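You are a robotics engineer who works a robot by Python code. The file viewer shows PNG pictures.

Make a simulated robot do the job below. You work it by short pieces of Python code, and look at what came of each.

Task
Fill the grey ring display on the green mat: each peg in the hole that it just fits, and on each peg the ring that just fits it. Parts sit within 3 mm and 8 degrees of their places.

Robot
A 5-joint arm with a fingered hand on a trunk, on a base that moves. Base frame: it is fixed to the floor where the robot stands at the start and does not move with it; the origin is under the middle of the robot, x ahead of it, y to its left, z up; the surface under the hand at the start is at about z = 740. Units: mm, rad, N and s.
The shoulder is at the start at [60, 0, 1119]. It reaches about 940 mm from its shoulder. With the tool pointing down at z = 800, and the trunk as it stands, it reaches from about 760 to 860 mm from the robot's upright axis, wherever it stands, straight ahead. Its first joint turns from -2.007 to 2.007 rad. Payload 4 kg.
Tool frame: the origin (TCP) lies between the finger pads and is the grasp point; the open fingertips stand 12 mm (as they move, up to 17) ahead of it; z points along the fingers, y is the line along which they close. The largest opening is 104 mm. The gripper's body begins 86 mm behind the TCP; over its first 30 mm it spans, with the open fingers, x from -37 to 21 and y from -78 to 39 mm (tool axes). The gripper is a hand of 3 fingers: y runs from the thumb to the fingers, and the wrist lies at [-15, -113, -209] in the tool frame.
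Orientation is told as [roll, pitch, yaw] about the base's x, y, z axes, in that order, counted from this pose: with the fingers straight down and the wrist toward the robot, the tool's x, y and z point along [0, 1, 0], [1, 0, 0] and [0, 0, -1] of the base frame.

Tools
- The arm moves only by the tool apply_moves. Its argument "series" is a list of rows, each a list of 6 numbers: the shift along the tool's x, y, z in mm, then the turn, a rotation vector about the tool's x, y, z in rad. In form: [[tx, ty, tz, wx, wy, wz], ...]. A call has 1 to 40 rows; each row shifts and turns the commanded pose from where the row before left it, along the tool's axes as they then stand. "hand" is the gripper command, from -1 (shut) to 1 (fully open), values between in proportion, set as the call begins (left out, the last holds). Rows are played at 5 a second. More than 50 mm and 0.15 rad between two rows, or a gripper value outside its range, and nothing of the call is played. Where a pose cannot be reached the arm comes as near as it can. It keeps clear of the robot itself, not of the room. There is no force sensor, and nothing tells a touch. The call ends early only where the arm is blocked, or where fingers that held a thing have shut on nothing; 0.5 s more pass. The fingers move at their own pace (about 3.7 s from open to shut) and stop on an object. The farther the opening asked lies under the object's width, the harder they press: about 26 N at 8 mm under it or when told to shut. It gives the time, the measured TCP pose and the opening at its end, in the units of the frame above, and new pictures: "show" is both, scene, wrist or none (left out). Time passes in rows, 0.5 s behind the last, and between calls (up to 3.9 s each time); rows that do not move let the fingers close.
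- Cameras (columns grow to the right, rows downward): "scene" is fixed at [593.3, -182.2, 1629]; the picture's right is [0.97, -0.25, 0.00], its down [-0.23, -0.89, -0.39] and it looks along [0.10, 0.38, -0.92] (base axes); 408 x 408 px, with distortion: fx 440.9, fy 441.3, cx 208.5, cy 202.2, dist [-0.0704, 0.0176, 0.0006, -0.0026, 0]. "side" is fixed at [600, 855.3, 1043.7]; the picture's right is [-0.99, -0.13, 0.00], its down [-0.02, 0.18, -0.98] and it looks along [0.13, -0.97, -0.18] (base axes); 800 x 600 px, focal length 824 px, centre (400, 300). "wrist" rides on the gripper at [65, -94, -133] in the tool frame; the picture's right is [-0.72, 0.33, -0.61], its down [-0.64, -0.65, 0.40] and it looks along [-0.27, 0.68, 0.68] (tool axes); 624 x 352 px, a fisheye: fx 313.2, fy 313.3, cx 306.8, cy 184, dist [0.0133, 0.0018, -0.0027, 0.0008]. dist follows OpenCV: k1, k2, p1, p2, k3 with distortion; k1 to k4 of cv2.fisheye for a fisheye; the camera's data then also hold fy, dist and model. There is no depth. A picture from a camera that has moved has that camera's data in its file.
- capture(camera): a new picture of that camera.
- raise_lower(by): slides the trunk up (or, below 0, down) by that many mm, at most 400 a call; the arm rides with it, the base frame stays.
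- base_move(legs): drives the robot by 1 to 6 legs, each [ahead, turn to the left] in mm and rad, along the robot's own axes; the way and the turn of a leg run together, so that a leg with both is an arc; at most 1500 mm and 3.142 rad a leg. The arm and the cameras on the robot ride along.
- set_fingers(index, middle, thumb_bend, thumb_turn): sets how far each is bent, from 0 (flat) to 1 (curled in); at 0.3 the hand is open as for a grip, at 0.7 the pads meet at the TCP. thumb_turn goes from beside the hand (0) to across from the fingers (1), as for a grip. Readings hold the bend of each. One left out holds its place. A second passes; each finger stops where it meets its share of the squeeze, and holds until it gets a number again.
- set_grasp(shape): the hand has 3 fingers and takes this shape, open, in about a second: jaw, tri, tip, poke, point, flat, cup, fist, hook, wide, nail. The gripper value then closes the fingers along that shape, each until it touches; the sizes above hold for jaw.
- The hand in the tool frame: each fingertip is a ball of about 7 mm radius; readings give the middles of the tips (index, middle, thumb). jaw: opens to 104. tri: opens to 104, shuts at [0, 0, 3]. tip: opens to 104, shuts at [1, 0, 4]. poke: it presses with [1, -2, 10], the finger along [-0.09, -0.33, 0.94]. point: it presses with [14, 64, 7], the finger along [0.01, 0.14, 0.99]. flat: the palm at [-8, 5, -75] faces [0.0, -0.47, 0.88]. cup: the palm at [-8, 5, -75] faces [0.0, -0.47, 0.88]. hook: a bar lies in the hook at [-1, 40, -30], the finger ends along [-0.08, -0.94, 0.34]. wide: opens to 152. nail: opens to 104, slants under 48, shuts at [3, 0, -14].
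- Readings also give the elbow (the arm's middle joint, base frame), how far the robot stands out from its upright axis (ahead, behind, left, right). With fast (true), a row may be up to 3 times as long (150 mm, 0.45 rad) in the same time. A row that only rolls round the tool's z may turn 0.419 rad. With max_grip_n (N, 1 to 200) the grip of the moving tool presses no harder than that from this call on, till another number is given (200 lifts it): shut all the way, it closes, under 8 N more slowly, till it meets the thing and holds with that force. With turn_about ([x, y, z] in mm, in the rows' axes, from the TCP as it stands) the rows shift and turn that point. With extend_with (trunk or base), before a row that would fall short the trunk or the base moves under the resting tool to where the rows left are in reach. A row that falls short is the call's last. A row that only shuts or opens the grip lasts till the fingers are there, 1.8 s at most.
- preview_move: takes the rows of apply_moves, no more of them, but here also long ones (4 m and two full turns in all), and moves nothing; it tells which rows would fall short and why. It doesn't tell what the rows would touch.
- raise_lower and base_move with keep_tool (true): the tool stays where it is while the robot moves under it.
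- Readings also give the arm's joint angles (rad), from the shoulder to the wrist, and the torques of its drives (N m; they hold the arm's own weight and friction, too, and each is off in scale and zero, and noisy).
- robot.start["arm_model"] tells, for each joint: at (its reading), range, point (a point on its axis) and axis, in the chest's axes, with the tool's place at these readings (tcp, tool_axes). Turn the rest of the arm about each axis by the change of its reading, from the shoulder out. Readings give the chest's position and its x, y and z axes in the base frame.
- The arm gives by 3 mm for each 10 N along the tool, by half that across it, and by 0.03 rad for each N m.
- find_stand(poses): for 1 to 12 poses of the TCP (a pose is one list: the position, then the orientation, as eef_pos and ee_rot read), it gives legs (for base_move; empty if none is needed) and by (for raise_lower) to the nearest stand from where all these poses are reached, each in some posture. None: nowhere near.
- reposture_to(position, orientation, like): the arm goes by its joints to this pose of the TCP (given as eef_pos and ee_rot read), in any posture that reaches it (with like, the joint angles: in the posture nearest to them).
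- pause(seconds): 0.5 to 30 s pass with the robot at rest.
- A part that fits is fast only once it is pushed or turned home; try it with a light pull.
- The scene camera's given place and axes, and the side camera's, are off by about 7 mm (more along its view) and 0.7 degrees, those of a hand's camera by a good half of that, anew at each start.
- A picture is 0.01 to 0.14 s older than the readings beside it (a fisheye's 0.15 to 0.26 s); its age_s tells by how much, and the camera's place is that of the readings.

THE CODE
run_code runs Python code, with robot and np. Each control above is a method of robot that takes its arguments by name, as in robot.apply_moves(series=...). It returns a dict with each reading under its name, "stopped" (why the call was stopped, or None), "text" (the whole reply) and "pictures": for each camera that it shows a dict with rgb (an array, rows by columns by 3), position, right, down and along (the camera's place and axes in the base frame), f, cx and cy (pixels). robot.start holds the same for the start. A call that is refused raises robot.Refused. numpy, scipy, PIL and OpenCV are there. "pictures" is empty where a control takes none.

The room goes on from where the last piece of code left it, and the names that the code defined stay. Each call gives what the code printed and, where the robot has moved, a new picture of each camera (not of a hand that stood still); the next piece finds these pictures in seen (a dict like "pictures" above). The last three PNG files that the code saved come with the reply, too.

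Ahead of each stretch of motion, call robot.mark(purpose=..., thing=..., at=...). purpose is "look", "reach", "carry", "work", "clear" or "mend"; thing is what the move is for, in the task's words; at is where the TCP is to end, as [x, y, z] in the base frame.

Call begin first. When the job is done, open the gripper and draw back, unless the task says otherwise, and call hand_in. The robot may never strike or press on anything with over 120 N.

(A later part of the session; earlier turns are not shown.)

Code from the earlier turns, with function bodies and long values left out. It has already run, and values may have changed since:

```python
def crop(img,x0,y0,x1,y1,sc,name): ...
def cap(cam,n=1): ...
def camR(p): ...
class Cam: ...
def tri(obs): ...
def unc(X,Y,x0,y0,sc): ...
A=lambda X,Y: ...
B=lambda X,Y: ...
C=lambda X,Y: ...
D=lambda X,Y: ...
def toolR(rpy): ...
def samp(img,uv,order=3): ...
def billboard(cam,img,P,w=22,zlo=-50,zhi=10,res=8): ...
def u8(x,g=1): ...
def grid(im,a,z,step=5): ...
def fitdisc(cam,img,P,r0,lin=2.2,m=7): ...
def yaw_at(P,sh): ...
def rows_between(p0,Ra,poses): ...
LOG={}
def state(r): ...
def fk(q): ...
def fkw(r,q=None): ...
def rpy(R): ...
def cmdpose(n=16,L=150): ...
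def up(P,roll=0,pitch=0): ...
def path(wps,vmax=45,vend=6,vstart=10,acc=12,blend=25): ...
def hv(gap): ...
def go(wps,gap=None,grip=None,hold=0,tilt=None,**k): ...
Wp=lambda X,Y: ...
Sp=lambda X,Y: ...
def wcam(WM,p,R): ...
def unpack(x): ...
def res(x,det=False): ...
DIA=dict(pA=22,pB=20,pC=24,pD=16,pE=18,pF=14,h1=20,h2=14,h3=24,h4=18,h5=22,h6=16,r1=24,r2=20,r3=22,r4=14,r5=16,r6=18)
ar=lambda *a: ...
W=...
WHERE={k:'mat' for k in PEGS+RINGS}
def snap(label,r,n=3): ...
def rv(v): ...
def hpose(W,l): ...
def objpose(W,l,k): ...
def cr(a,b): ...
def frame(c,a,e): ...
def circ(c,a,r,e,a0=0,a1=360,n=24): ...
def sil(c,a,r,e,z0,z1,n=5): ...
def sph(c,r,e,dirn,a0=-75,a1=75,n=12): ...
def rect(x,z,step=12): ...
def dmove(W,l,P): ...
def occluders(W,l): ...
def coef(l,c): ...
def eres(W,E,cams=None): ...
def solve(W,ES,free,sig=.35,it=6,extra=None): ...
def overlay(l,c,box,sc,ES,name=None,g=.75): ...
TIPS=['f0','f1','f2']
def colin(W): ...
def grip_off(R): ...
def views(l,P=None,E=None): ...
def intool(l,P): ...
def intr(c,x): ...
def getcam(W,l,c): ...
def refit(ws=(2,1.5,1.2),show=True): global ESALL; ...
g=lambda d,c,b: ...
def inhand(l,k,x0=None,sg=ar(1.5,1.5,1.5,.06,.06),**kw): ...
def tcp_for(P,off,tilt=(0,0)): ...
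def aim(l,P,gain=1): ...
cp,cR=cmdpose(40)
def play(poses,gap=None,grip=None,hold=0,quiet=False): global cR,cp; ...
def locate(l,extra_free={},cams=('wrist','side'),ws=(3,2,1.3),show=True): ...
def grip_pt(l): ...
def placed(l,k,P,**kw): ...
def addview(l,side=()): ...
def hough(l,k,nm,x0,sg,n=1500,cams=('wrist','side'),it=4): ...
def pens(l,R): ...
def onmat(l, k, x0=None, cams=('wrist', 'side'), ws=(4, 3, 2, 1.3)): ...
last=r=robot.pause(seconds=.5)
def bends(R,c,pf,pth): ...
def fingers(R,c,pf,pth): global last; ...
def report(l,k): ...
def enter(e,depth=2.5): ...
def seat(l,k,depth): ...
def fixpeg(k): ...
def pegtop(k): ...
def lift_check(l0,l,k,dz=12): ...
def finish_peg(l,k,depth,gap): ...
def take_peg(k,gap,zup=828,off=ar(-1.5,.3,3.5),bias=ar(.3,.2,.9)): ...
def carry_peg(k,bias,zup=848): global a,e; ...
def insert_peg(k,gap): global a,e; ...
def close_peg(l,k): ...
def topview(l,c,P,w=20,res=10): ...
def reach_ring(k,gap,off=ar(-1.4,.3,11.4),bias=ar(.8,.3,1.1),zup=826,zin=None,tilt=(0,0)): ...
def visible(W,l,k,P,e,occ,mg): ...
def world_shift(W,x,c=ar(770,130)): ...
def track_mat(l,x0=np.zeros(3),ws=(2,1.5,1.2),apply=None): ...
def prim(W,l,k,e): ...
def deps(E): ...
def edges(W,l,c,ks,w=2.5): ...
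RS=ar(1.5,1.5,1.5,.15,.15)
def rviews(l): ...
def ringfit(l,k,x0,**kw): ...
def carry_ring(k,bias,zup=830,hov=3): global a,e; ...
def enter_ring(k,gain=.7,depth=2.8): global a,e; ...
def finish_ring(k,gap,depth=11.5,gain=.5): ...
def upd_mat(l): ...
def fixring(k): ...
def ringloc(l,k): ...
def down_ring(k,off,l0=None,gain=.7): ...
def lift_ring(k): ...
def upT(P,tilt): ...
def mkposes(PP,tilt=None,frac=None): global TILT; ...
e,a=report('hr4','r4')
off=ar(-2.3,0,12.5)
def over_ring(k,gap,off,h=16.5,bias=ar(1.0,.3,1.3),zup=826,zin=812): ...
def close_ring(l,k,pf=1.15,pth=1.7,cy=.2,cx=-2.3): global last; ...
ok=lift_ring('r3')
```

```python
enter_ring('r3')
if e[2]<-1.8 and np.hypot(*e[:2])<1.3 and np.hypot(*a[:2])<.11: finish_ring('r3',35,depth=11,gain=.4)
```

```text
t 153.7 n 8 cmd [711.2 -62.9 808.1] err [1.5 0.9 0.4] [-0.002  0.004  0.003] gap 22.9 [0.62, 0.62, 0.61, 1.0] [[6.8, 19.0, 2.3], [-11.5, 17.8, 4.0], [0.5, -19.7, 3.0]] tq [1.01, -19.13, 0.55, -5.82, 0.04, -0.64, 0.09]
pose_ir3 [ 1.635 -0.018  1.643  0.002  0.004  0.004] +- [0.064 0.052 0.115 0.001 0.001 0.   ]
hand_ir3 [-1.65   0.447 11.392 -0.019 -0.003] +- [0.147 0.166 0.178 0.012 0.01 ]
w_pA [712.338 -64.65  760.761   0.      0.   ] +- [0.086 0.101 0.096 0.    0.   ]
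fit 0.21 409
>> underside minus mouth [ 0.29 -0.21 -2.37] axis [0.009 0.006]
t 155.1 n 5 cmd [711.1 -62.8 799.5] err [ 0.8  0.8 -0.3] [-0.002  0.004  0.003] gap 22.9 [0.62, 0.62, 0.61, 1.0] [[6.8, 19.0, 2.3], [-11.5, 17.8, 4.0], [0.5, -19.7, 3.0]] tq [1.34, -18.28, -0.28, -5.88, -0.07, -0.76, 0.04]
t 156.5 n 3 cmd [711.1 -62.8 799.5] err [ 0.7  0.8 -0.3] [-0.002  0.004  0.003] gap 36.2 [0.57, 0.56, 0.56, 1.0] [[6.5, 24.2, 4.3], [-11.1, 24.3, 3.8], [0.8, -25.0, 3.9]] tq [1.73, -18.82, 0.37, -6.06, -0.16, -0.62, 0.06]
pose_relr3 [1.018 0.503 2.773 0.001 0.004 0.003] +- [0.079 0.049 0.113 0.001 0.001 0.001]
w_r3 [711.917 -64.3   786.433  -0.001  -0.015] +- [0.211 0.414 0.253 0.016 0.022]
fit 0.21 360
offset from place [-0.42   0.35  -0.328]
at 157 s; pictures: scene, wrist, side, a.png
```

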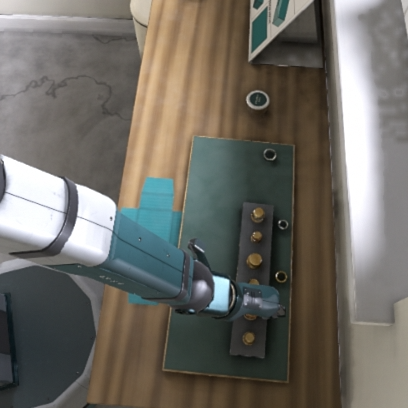

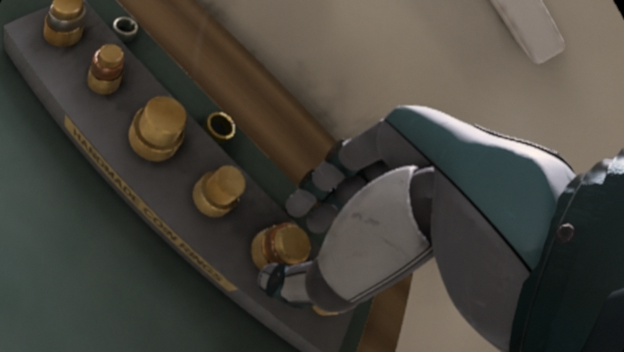

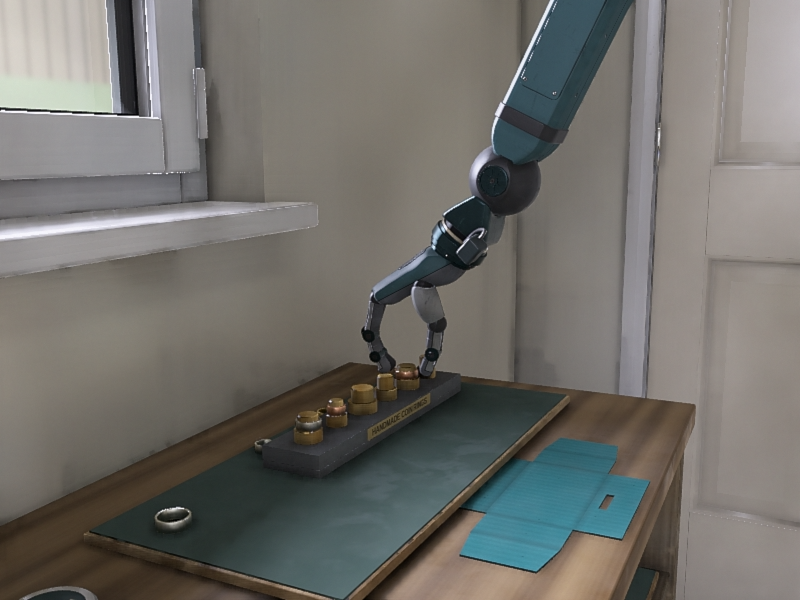

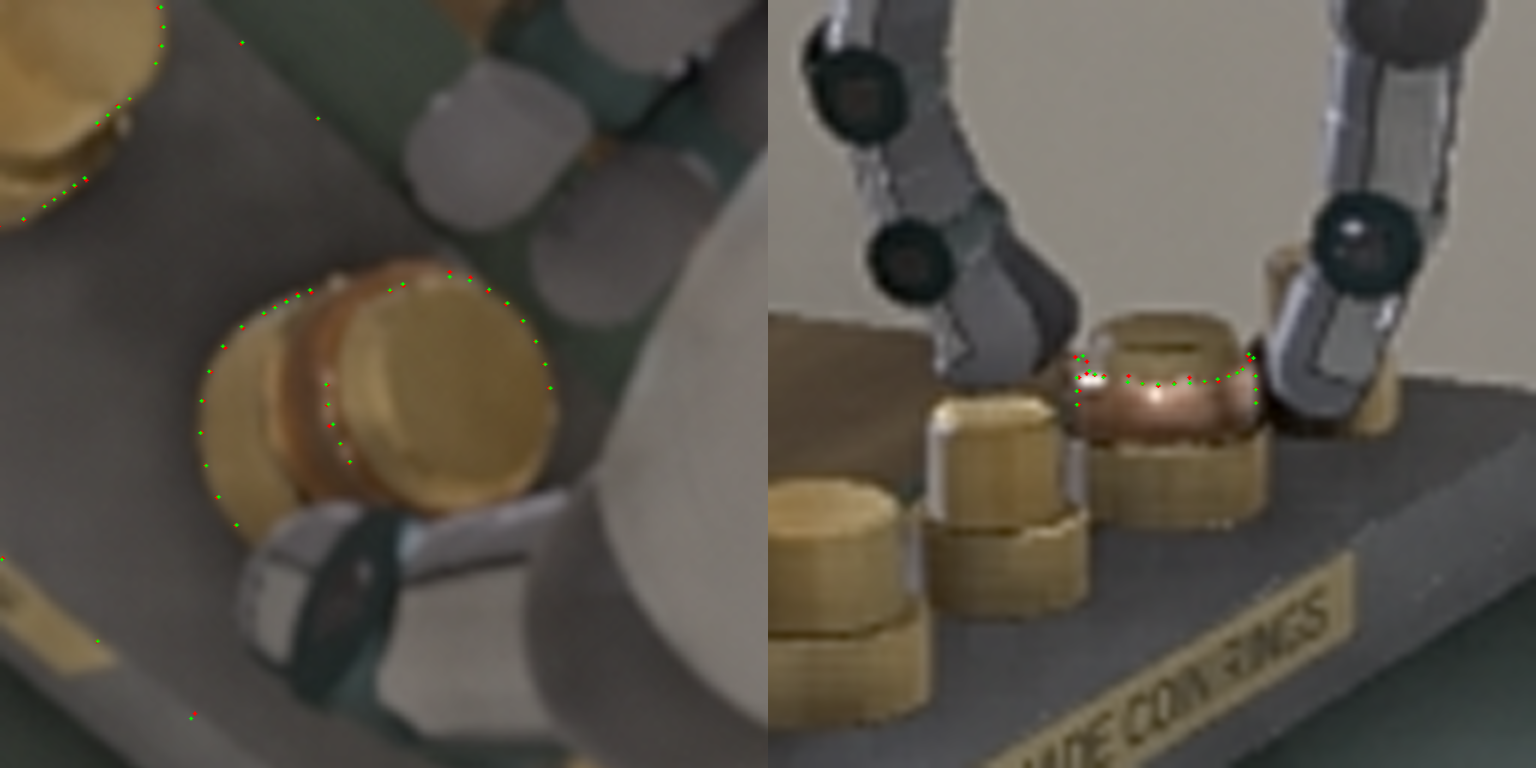

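```python
fixring('r3'); upd_mat('relr3')
c=over_ring('r1',35,off,zup=824,zin=820,bias=ar(1.3,.3,1.5)); c=down_ring('r1',off)
E=edges(W,'atr1','side',TIPS,2); views('atr1',hpose(W,'atr1')[0]-[0,0,10],LOG['atr1']['E']+E)
```

```text
mat shift [ 0.133 -0.111] -0.046 deg; fit 0.1
t 161.0 n 22 cmd [857.2 268.  767.6] err [0.8 1.4 1.2] [ 0.002  0.002 -0.001] gap 36.2 [0.57, 0.56, 0.56, 1.0] [[6.5, 24.2, 4.3], [-11.1, 24.3, 3.8], [-0.4, -26.2, 2.8]] tq [1.41, -23.69, 0.1, -7.73, -0.01, -0.65, 0.1]
pose_ovr1 [ 2.331  0.18   0.971  0.     0.002 -0.   ] +- [0.498 0.204 0.63  0.003 0.003 0.003]
r1 [858.919 266.156] +- [0.096 0.131]
fit 0.22 79
ring in tool [-1.928 -0.959 15.971]
t 162.1 n 5 cmd [856.5 268.2 764.1] err [0.3 1.2 0.7] [ 0.002  0.002 -0.001] gap 36.2 [0.57, 0.56, 0.56, 1.0] [[6.5, 24.2, 4.3], [-11.1, 24.3, 3.8], [-0.4, -26.2, 2.8]] tq [1.19, -23.15, 0.23, -8.26, -0.09, -0.66, 0.06]
pose_atr1 [ 2.011  0.383  0.978  0.     0.002 -0.   ] +- [0.473 0.201 0.597 0.003 0.003 0.003]
r1 [858.93  266.144] +- [0.099 0.13 ]
fit 0.29 80
ring in tool [-2.46  -0.005 12.506]
at 162 s; pictures: scene, wrist, side, a.png
```

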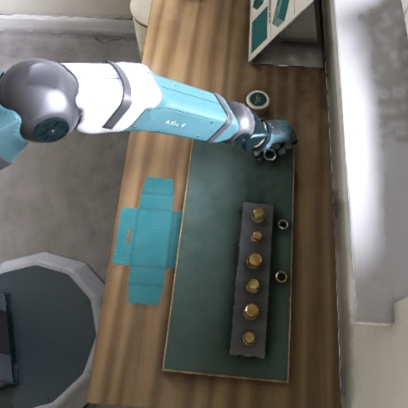

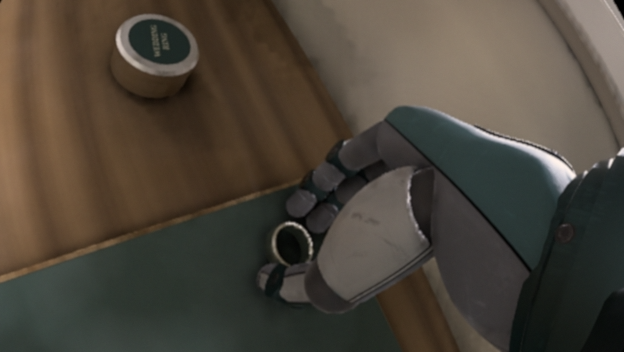

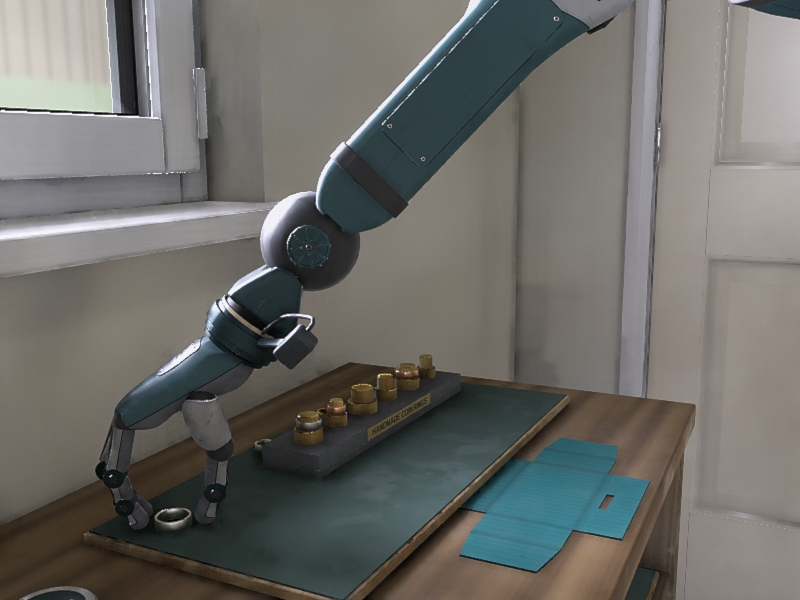

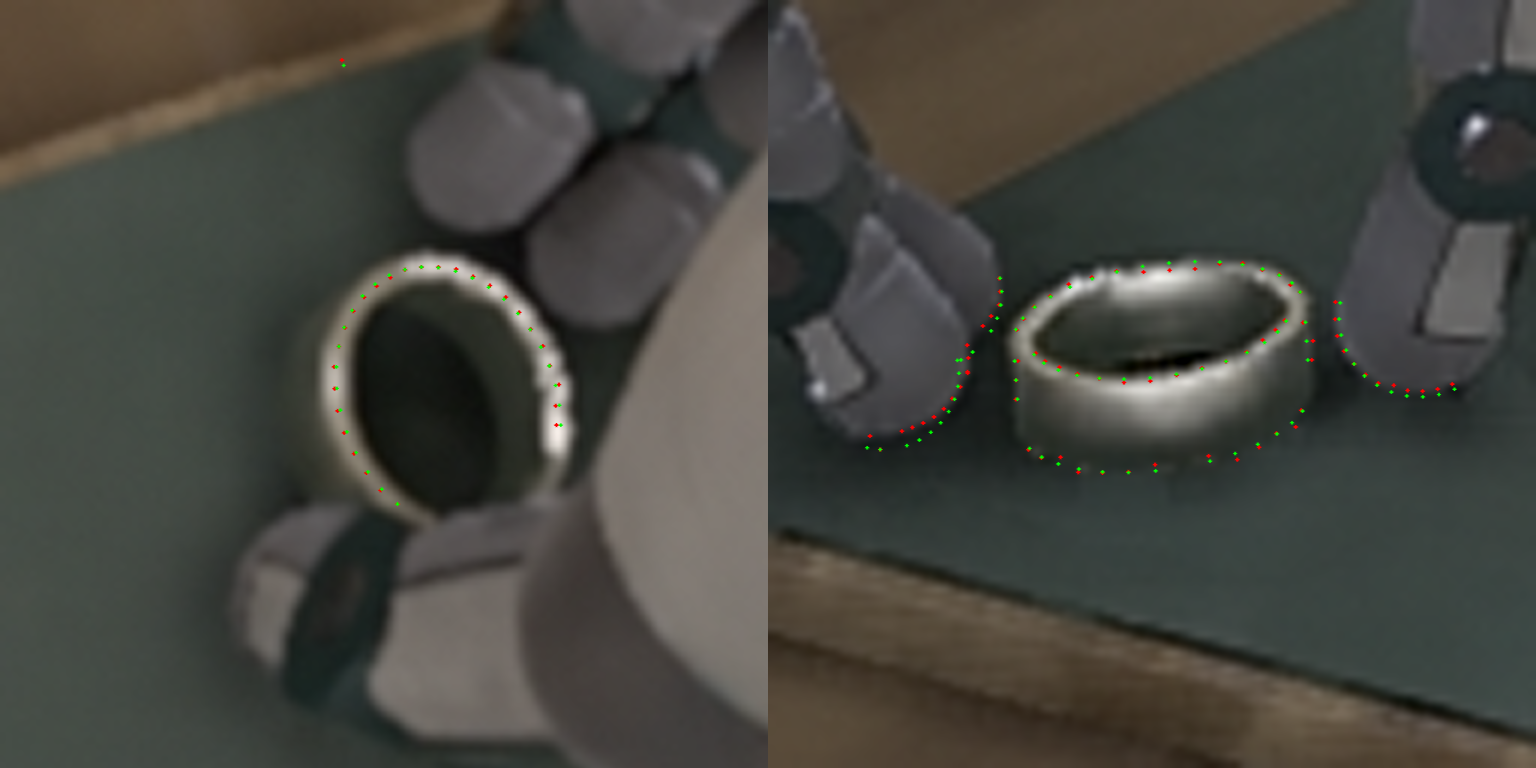

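```python
def tipfit(l,k=None):
    fr=dict(LOG[l]['free'])
    for w in (2,1.5):
        E=LOG[l]['E']+edges(W,l,'side',['f0','f2'],w); solve(W,E,fr)
    print('with tips',W['pose_'+l], intool(l,[*W[k],W['zm'][0]]) if k else '')
tipfit('atr1','r1'); BIAS=W['pose_atr1'][:3].copy()
c=down_ring('r1',ar(-2.4,.2,12.3),'atr1',gain=.3); tipfit('atr1','r1'); c=intool('atr1',[*W['r1'],W['zm'][0]])
if last['joint torques'][5]<-.45 and 11.6<c[2]<12.9:
    close_ring('atr1','r1'); ok=lift_ring('r1'); print(ok); upd_mat('lr1')
```

```text
with tips [ 1.878  0.453  1.675  0.001 -0.    -0.002] [-2.67   0.239 13.202]
t 163.0 n 4 cmd [856.5 268.1 763.2] err [1.1 1.2 0.1] [ 0.002  0.002 -0.001] gap 36.2 [0.57, 0.56, 0.56, 1.0] [[6.5, 24.2, 4.3], [-11.1, 24.3, 3.8], [-0.4, -26.2, 2.8]] tq [1.12, -23.67, -0.1, -7.35, -0.03, -0.7, 0.17]
pose_atr1 [ 2.288  0.447  0.476  0.     0.002 -0.   ] +- [0.469 0.205 0.588 0.003 0.003 0.003]
r1 [858.985 266.147] +- [0.1   0.133]
fit 0.29 79
ring in tool [-2.396 -0.252 11.102]
with tips [ 1.882  0.644  1.513  0.002 -0.    -0.002] [-2.807  0.223 12.137]
t 164.2 want y [ 18.4  18.2 -20.1] got [[5.9, 18.7, 4.0], [-10.7, 19.3, 3.9], [1.0, -21.5, 3.3]] [0.62, 0.61, 0.59, 1.0] 25.2 None tq [1.14, -23.03, 0.72, -7.77, -0.05, -0.62, 0.04]
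[[6.5, 17.2, 3.7], [-10.7, 19.3, 3.9], [1.0, -21.5, 3.3]] [1.32, -22.7, 0.27, -7.7, -0.05, -0.49, 0.13]
pose_gr1 [ 1.791  0.47   1.5    0.     0.001 -0.   ] +- [0.497 0.794 0.592 0.003 0.003 0.003]
hand_gr1 [-2.884 -0.231 11.175  0.009 -0.015] +- [0.3   0.53  0.678 0.007 0.008]
fit 0.2 72
height 7.3 pen 1.1 angle 62
height 6.9 pen -0.2 angle 112
height 8.2 pen 0.9 angle -80
[-2.807  0.223 12.137  0.     0.   ]
t 166.3 n 7 cmd [856.5 268.1 772.2] err [1.1 0.7 0.4] [ 0.002  0.002 -0.001] gap 26.1 [0.6, 0.61, 0.6, 1.0] [[6.5, 19.2, 4.6], [-11.6, 17.9, 3.9], [0.3, -20.4, 3.3]] tq [1.16, -22.88, 0.19, -7.96, -0.08, -0.73, 0.14]
pose_lr1 [ 1.973  0.599  1.691 -0.    -0.    -0.   ] +- [0.581 0.775 0.675 0.003 0.003 0.003]
hand_lr1 [-3.274  0.482 10.453  0.074 -0.105] +- [0.453 0.618 0.82  0.031 0.021]
fit 0.2 30
height 4.6 pen -0.5 angle 64
height 4.1 pen 1.0 angle 116
height 9.5 pen 2.1 angle -82
change [-0.389  0.713 -0.723  0.065 -0.091] 27 0.17969403225570102
False
mat shift [ 0.261 -0.135] -0.07 deg; fit 0.13
world updated
at 166 s; pictures: scene, wrist, side, a.png
```

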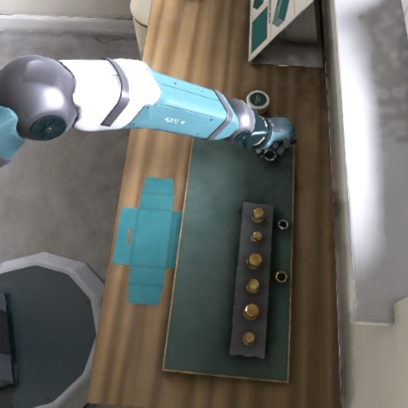

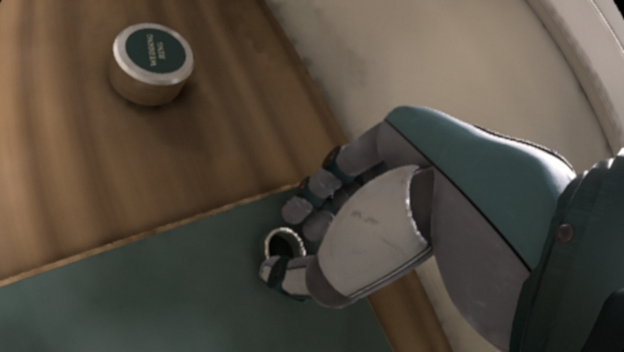

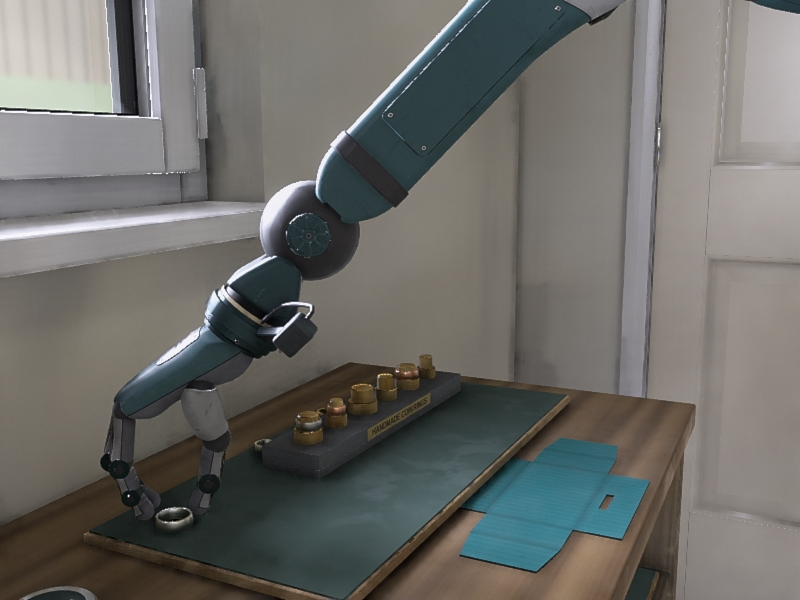

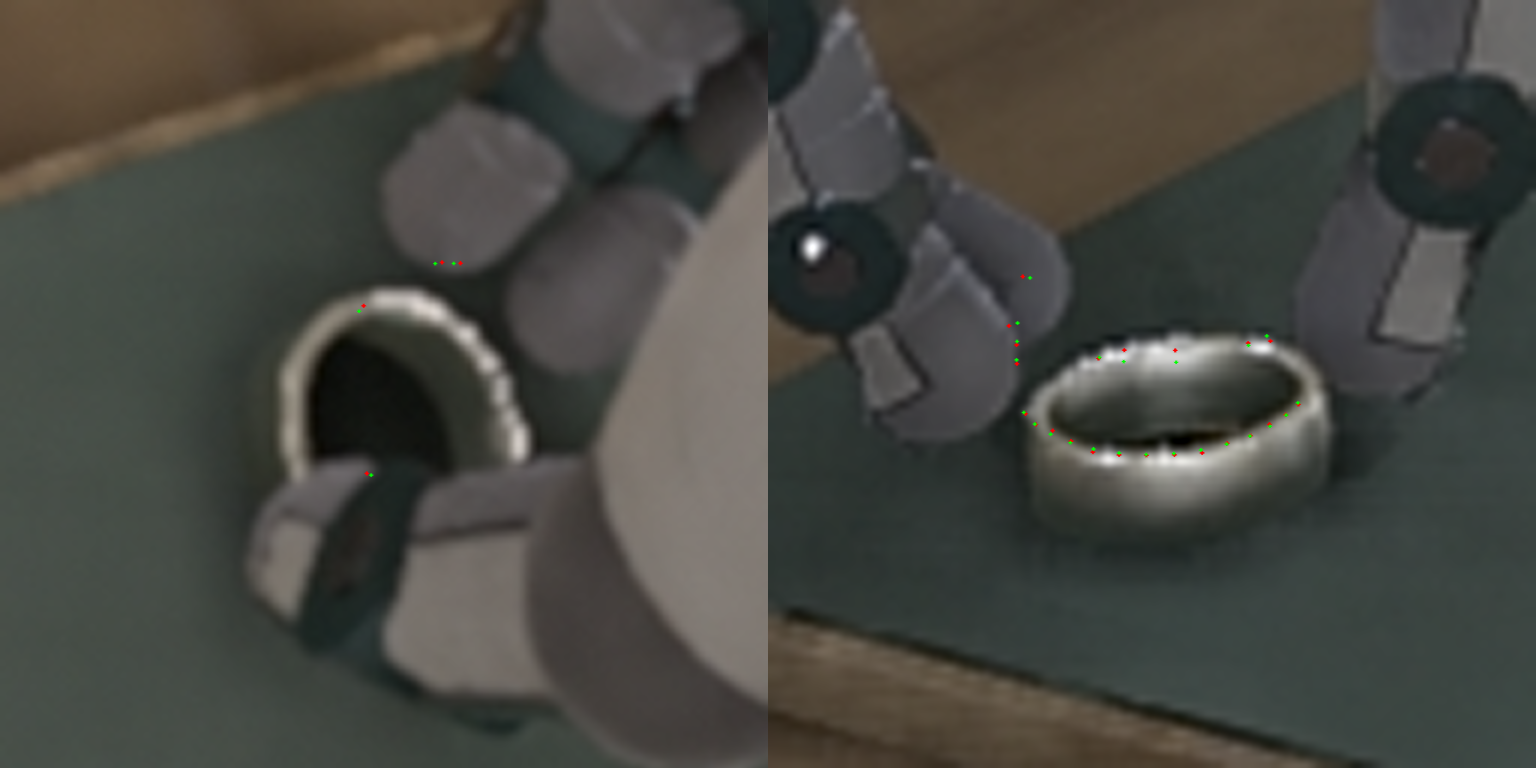

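```python
rviews('gr1'); import shutil; shutil.copy('a.png','b.png')
WHERE['r1']='mat'; LOG['lr1']['where']['r1']='mat'; old=W['r1'].copy()
locate('lr1',{'r1':(None,3)},ws=(3,2.5,2,1.3)); tipfit('lr1','r1'); print(W['r1']-old)
robot.mark(purpose='mend',thing='24 mm ring',at=[857,268,764])
r=play([],gap=34,grip=8,hold=1)
c=down_ring('r1',ar(-2.2,0,12.4),'lr1',gain=.8); tipfit('atr1','r1')
```

```text
pose_lr1 [1.839 0.24  0.969 0.    0.001 0.   ] +- [0.574 0.235 0.731 0.003 0.003 0.003]
r1 [858.382 265.17 ] +- [0.117 0.159]
fit 0.25 70
with tips [ 1.394  0.426  2.127  0.     0.003 -0.   ] [-3.512  0.048 21.751]
[-1.003 -0.706]
t 166.9 n 1 cmd [856.5 268.1 772.2] err [1.1 0.7 0.4] [ 0.002  0.002 -0.001] gap 33.3 [0.57, 0.57, 0.57, 1.0] [[6.1, 23.8, 4.1], [-11.3, 23.8, 4.2], [0.2, -25.0, 3.2]] tq [1.25, -23.39, -0.18, -7.96, -0.07, -0.72, 0.08]
t 168.2 n 6 cmd [856.7 267.1 762.9] err [1.  0.3 0.6] [0.001 0.002 0.001] gap 33.7 [0.56, 0.57, 0.57, 1.0] [[6.1, 23.8, 4.1], [-11.3, 23.8, 4.2], [0.2, -25.0, 3.2]] tq [1.36, -23.51, -0.07, -7.59, -0.1, -0.64, 0.12]
pose_atr1 [2.699 0.157 0.848 0.    0.002 0.   ] +- [0.506 0.204 0.614 0.003 0.003 0.003]
r1 [858.505 265.223] +- [0.102 0.133]
fit 0.21 76
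ring in tool [-1.792 -1.288 11.126]
with tips [2.206 0.377 2.013 0.    0.004 0.001] [-2.222 -0.648 12.29 ]
at 168 s; pictures: scene, wrist, side, b.png, a.png
```

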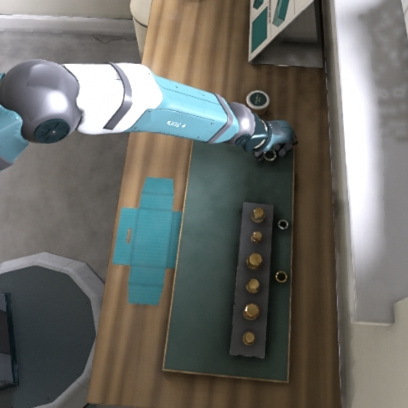

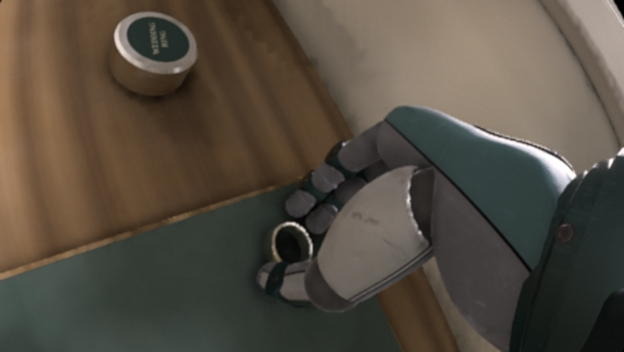

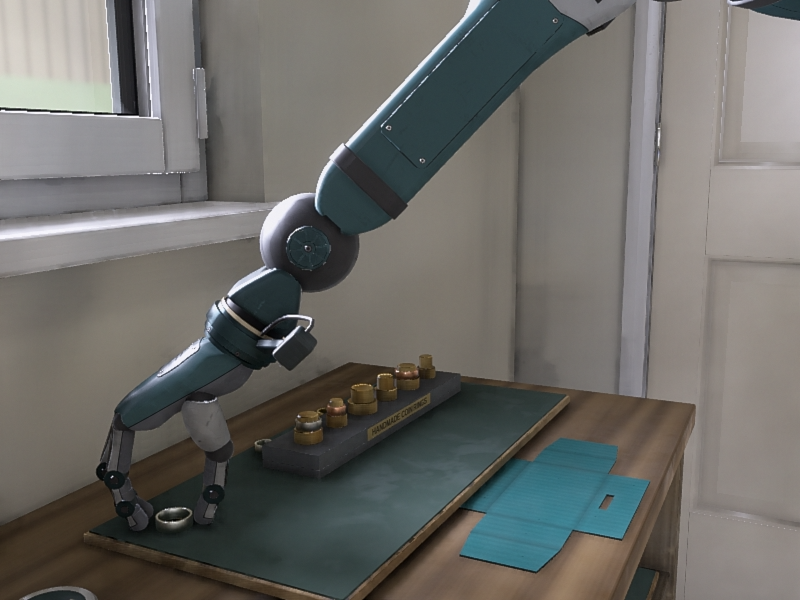

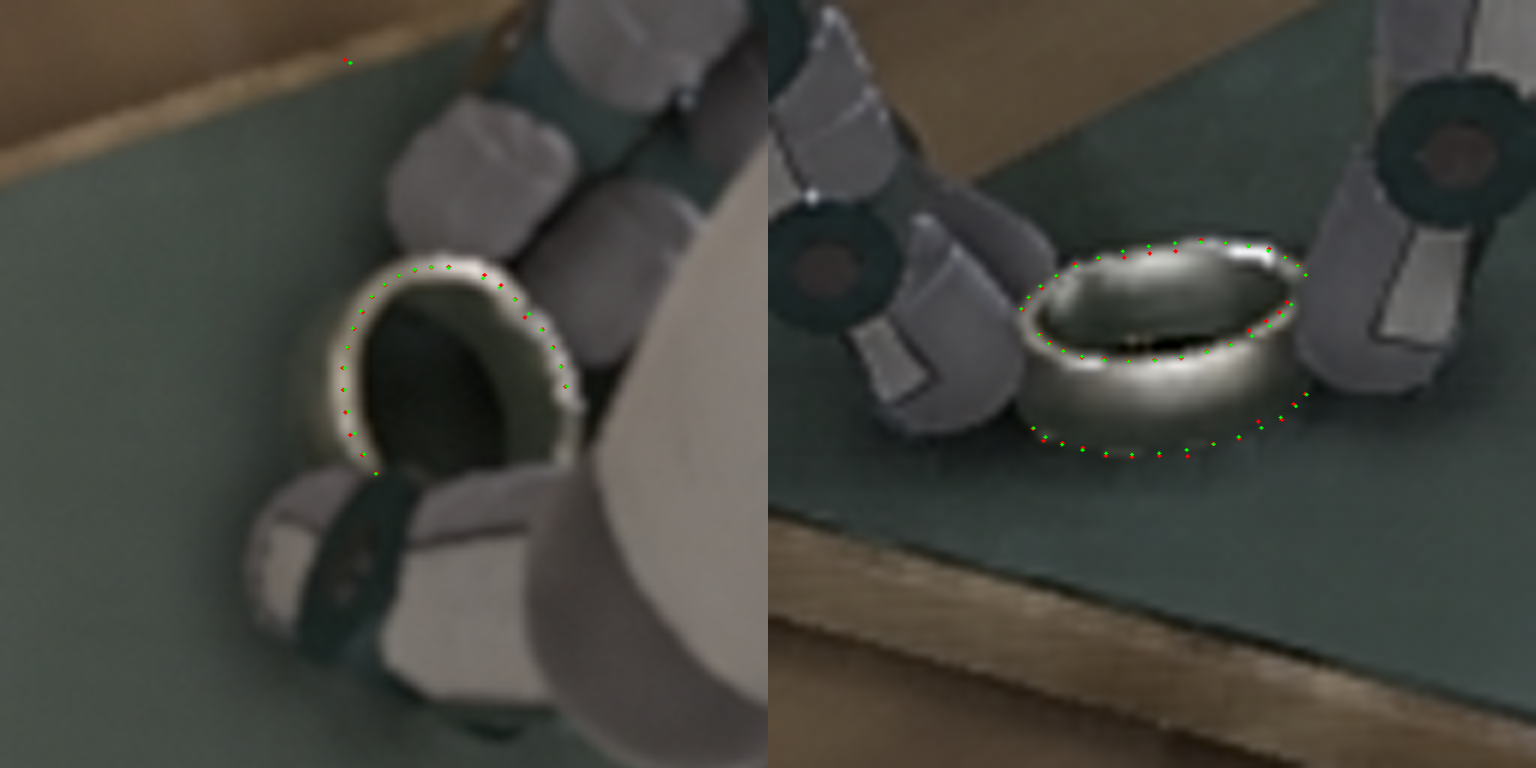

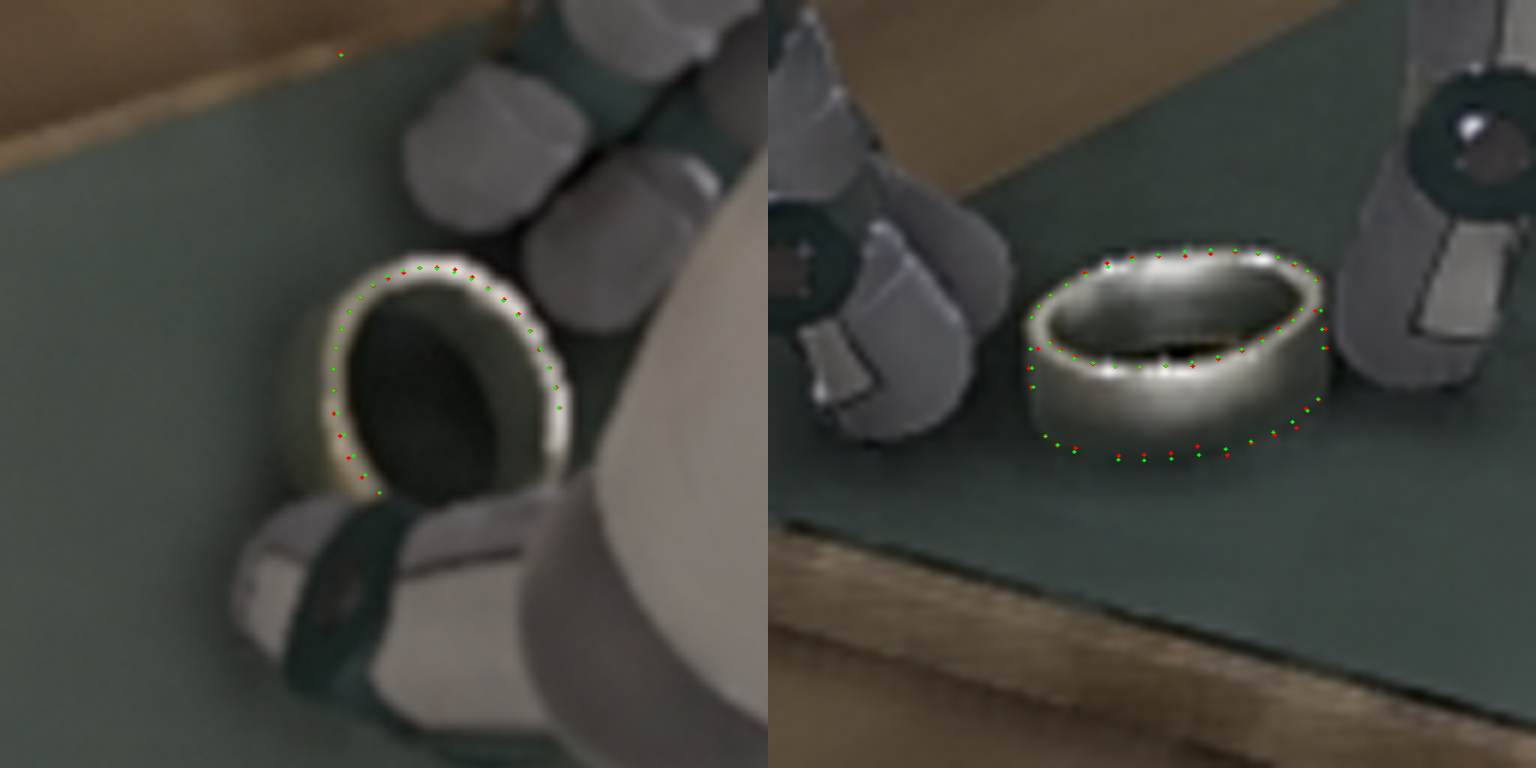

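```python
def close_ring(l,k,pf=1.75,pth=2.4,cy=.3,cx=-2.2):
    global last
    R_=DIA[k]/2+2.15; x0=np.r_[intool(l,[*W[k],W['zm'][0]]),0,0]
    r=fingers(R_,ar(cx,x0[1]+cy),pf,pth); l='g'+k
    r=play(mkposes([cp+[0,0,z] for z in(0,.2,.4,.6,.8)]),hold=3)
    snap(l,r); inhand(l,k,x0,sg=RS); rviews(l); pens(l,R_); print(x0)
BIAS=W['pose_atr1'][:3].copy()
close_ring('atr1','r1'); ok=lift_ring('r1'); print(ok)
```

```text
t 169.5 want y [ 17.   16.7 -20.2] got [[7.4, 16.5, 3.5], [-10.8, 16.9, 4.3], [-0.3, -22.5, 2.7]] [0.63, 0.62, 0.6, 1.0] 23.7 None tq [0.65, -22.56, 0.31, -7.37, -0.11, -0.4, 0.08]
t 171.3 n 8 cmd [856.7 267.1 763.7] err [0.7 1.2 0.7] [0.001 0.003 0.001] gap 23.9 [0.62, 0.62, 0.62, 1.0] [[4.9, 16.7, 4.6], [-12.3, 16.7, 4.0], [-0.9, -21.1, 3.8]] tq [0.65, -22.69, 0.06, -7.23, 0.01, -0.5, 0.07]
pose_gr1 [ 2.181  0.374  1.985 -0.     0.    -0.   ] +- [0.499 0.818 0.599 0.003 0.003 0.003]
hand_gr1 [-2.95  -0.827 12.429  0.    -0.03 ] +- [0.305 0.536 0.691 0.007 0.009]
fit 0.24 67
height 7.3 pen 1.5 angle 66
height 7.9 pen 0.9 angle 118
height 9.2 pen 2.2 angle -84
[-2.222 -0.648 12.29   0.     0.   ]
t 173.2 n 7 cmd [856.7 267.1 772.7] err [ 1.3  2.4 -0.2] [0.001 0.002 0.001] gap 24.0 [0.62, 0.62, 0.63, 1.0] [[4.8, 18.2, 2.9], [-11.9, 18.2, 4.0], [-0.2, -20.6, 3.9]] tq [0.89, -23.25, 0.35, -8.07, 0.03, -0.73, 0.14]
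pose_lr1 [ 2.697  0.564  1.371 -0.     0.001 -0.   ] +- [0.498 0.783 0.6   0.003 0.003 0.003]
hand_lr1 [-2.786 -0.921 13.057  0.019 -0.044] +- [0.304 0.535 0.694 0.008 0.009]
fit 0.32 71
height 9.4 pen 0.0 angle 69
height 8.0 pen -0.6 angle 115
height 10.1 pen 2.9 angle -83
change [ 0.164 -0.093  0.629  0.019 -0.014] 66 0.29758417515198793
True
at 173 s; pictures: scene, wrist, side, a.png
```

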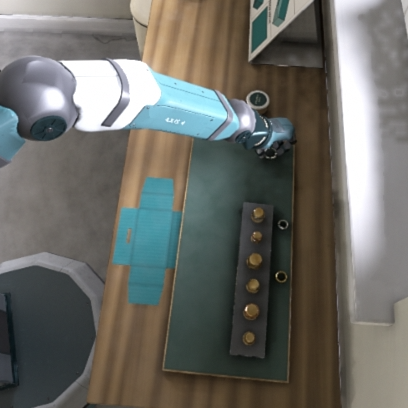

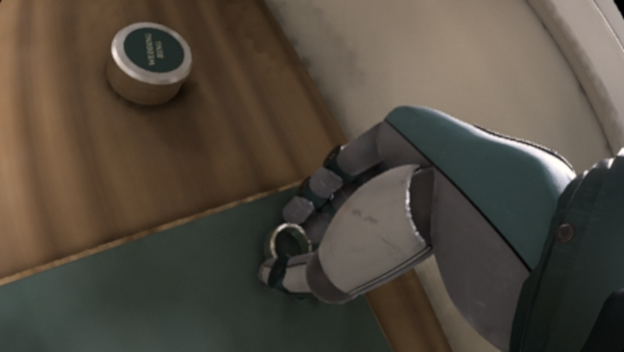

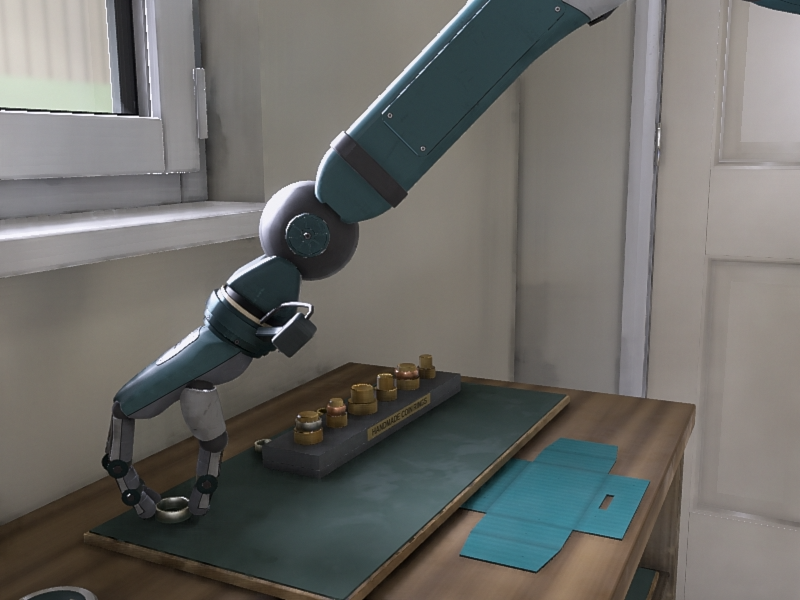

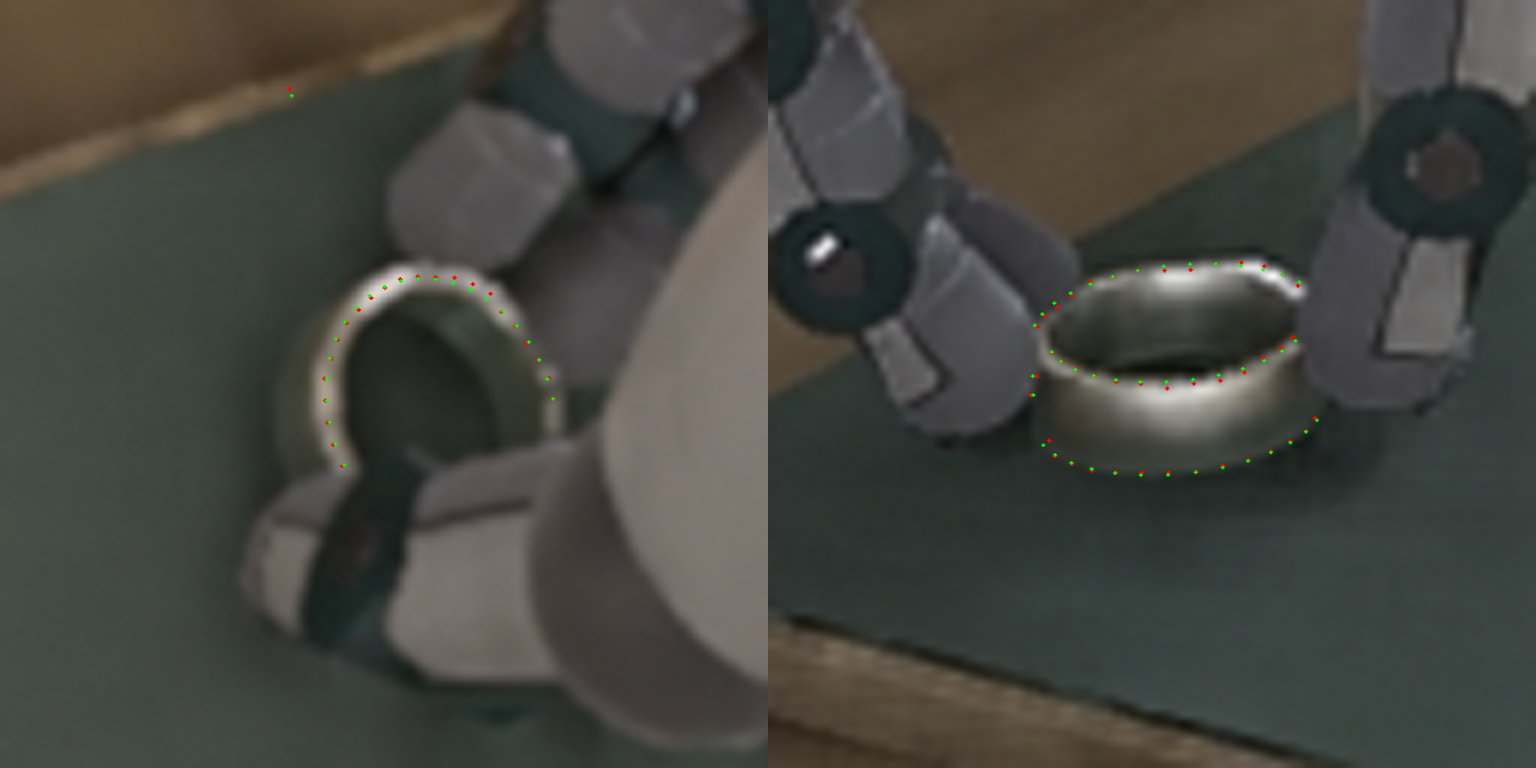

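```python
BIAS=ar(.8,.3,1.3); out=carry_ring('r1',ar(.9,.2,1.4),zup=828); print(out)
```

```text
t 177.3 n 20 cmd [748.5  31.1 815.4] err [ 0.4  1.4 -0. ] [-0.     0.001  0.003] gap 24.0 [0.62, 0.61, 0.62, 1.0] [[4.8, 18.2, 2.9], [-11.7, 18.0, 4.9], [0.3, -20.0, 4.2]] tq [1.34, -20.3, -0.06, -6.65, -0.12, -0.68, 0.1]
pose_hr1 [ 1.041  0.96   1.628 -0.008 -0.003  0.002] +- [0.061 0.063 0.084 0.001 0.001 0.001]
hand_hr1 [-2.971 -0.106 12.559  0.043 -0.029] +- [0.139 0.184 0.138 0.009 0.011]
w_pC [747.689  29.231 760.779   0.      0.   ] +- [0.075 0.096 0.081 0.    0.   ]
fit 0.22 341
>> underside minus mouth [0.89 0.06 3.71] axis [0.008 0.034]
None
at 177 s; pictures: scene, wrist, side, a.png
```

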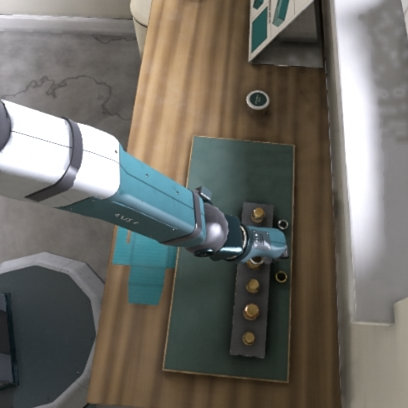

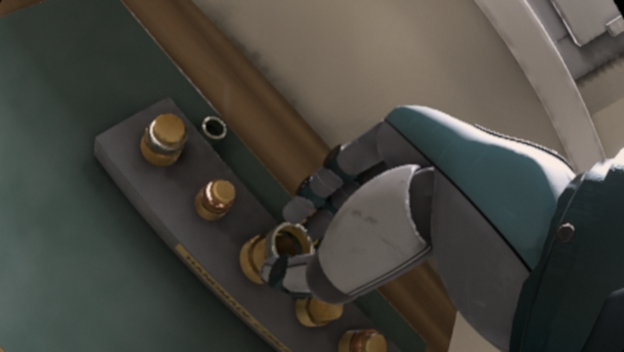

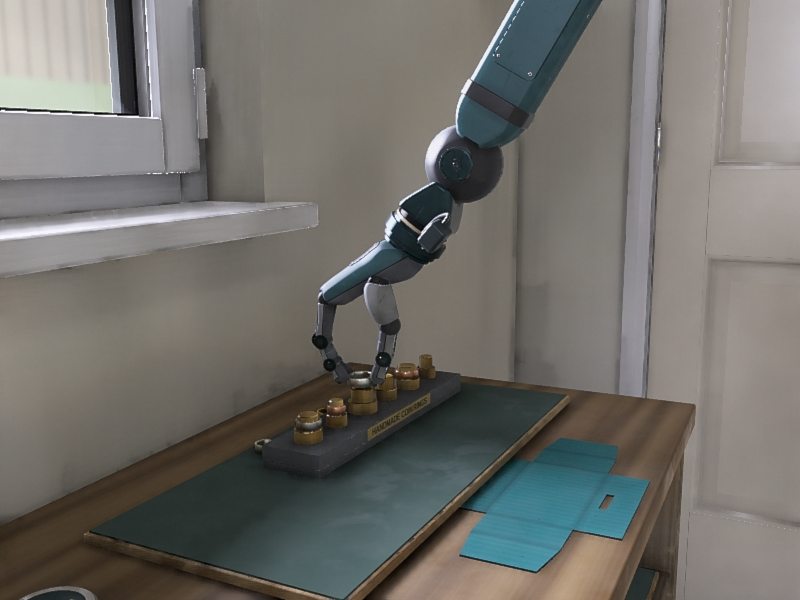

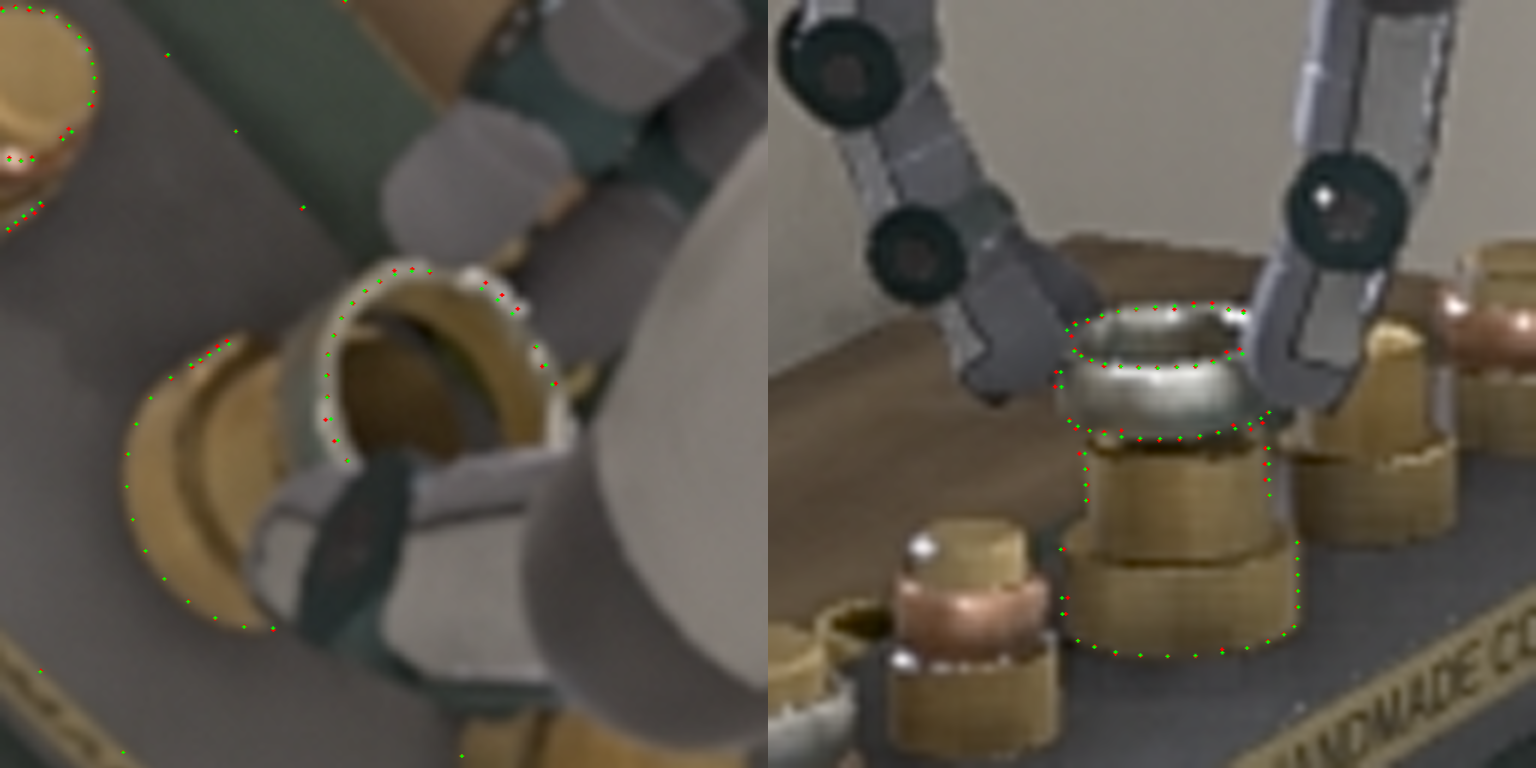

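```python
import inspect
out=enter_ring('r1'); print(out)
```

```text
t 179.2 n 9 cmd [747.9  31.  808.9] err [1.1 0.4 0.6] [-0.002  0.003  0.003] gap 24.0 [0.62, 0.61, 0.62, 1.0] [[4.8, 18.2, 2.9], [-11.7, 18.0, 4.9], [0.3, -20.0, 4.2]] tq [1.54, -19.4, 0.49, -6.44, -0.08, -0.66, 0.08]
pose_ir1 [ 1.387  0.598  1.627 -0.008 -0.002  0.002] +- [0.057 0.056 0.079 0.001 0.001 0.001]
hand_ir1 [-3.08  -0.31  12.502  0.058 -0.005] +- [0.132 0.174 0.131 0.008 0.01 ]
w_pC [747.834  29.07  760.764   0.      0.   ] +- [0.084 0.093 0.081 0.    0.   ]
fit 0.21 342
>> underside minus mouth [ 0.24 -0.25 -2.72] axis [0.036 0.044]
None
at 179 s; pictures: scene, wrist, side, a.png
```

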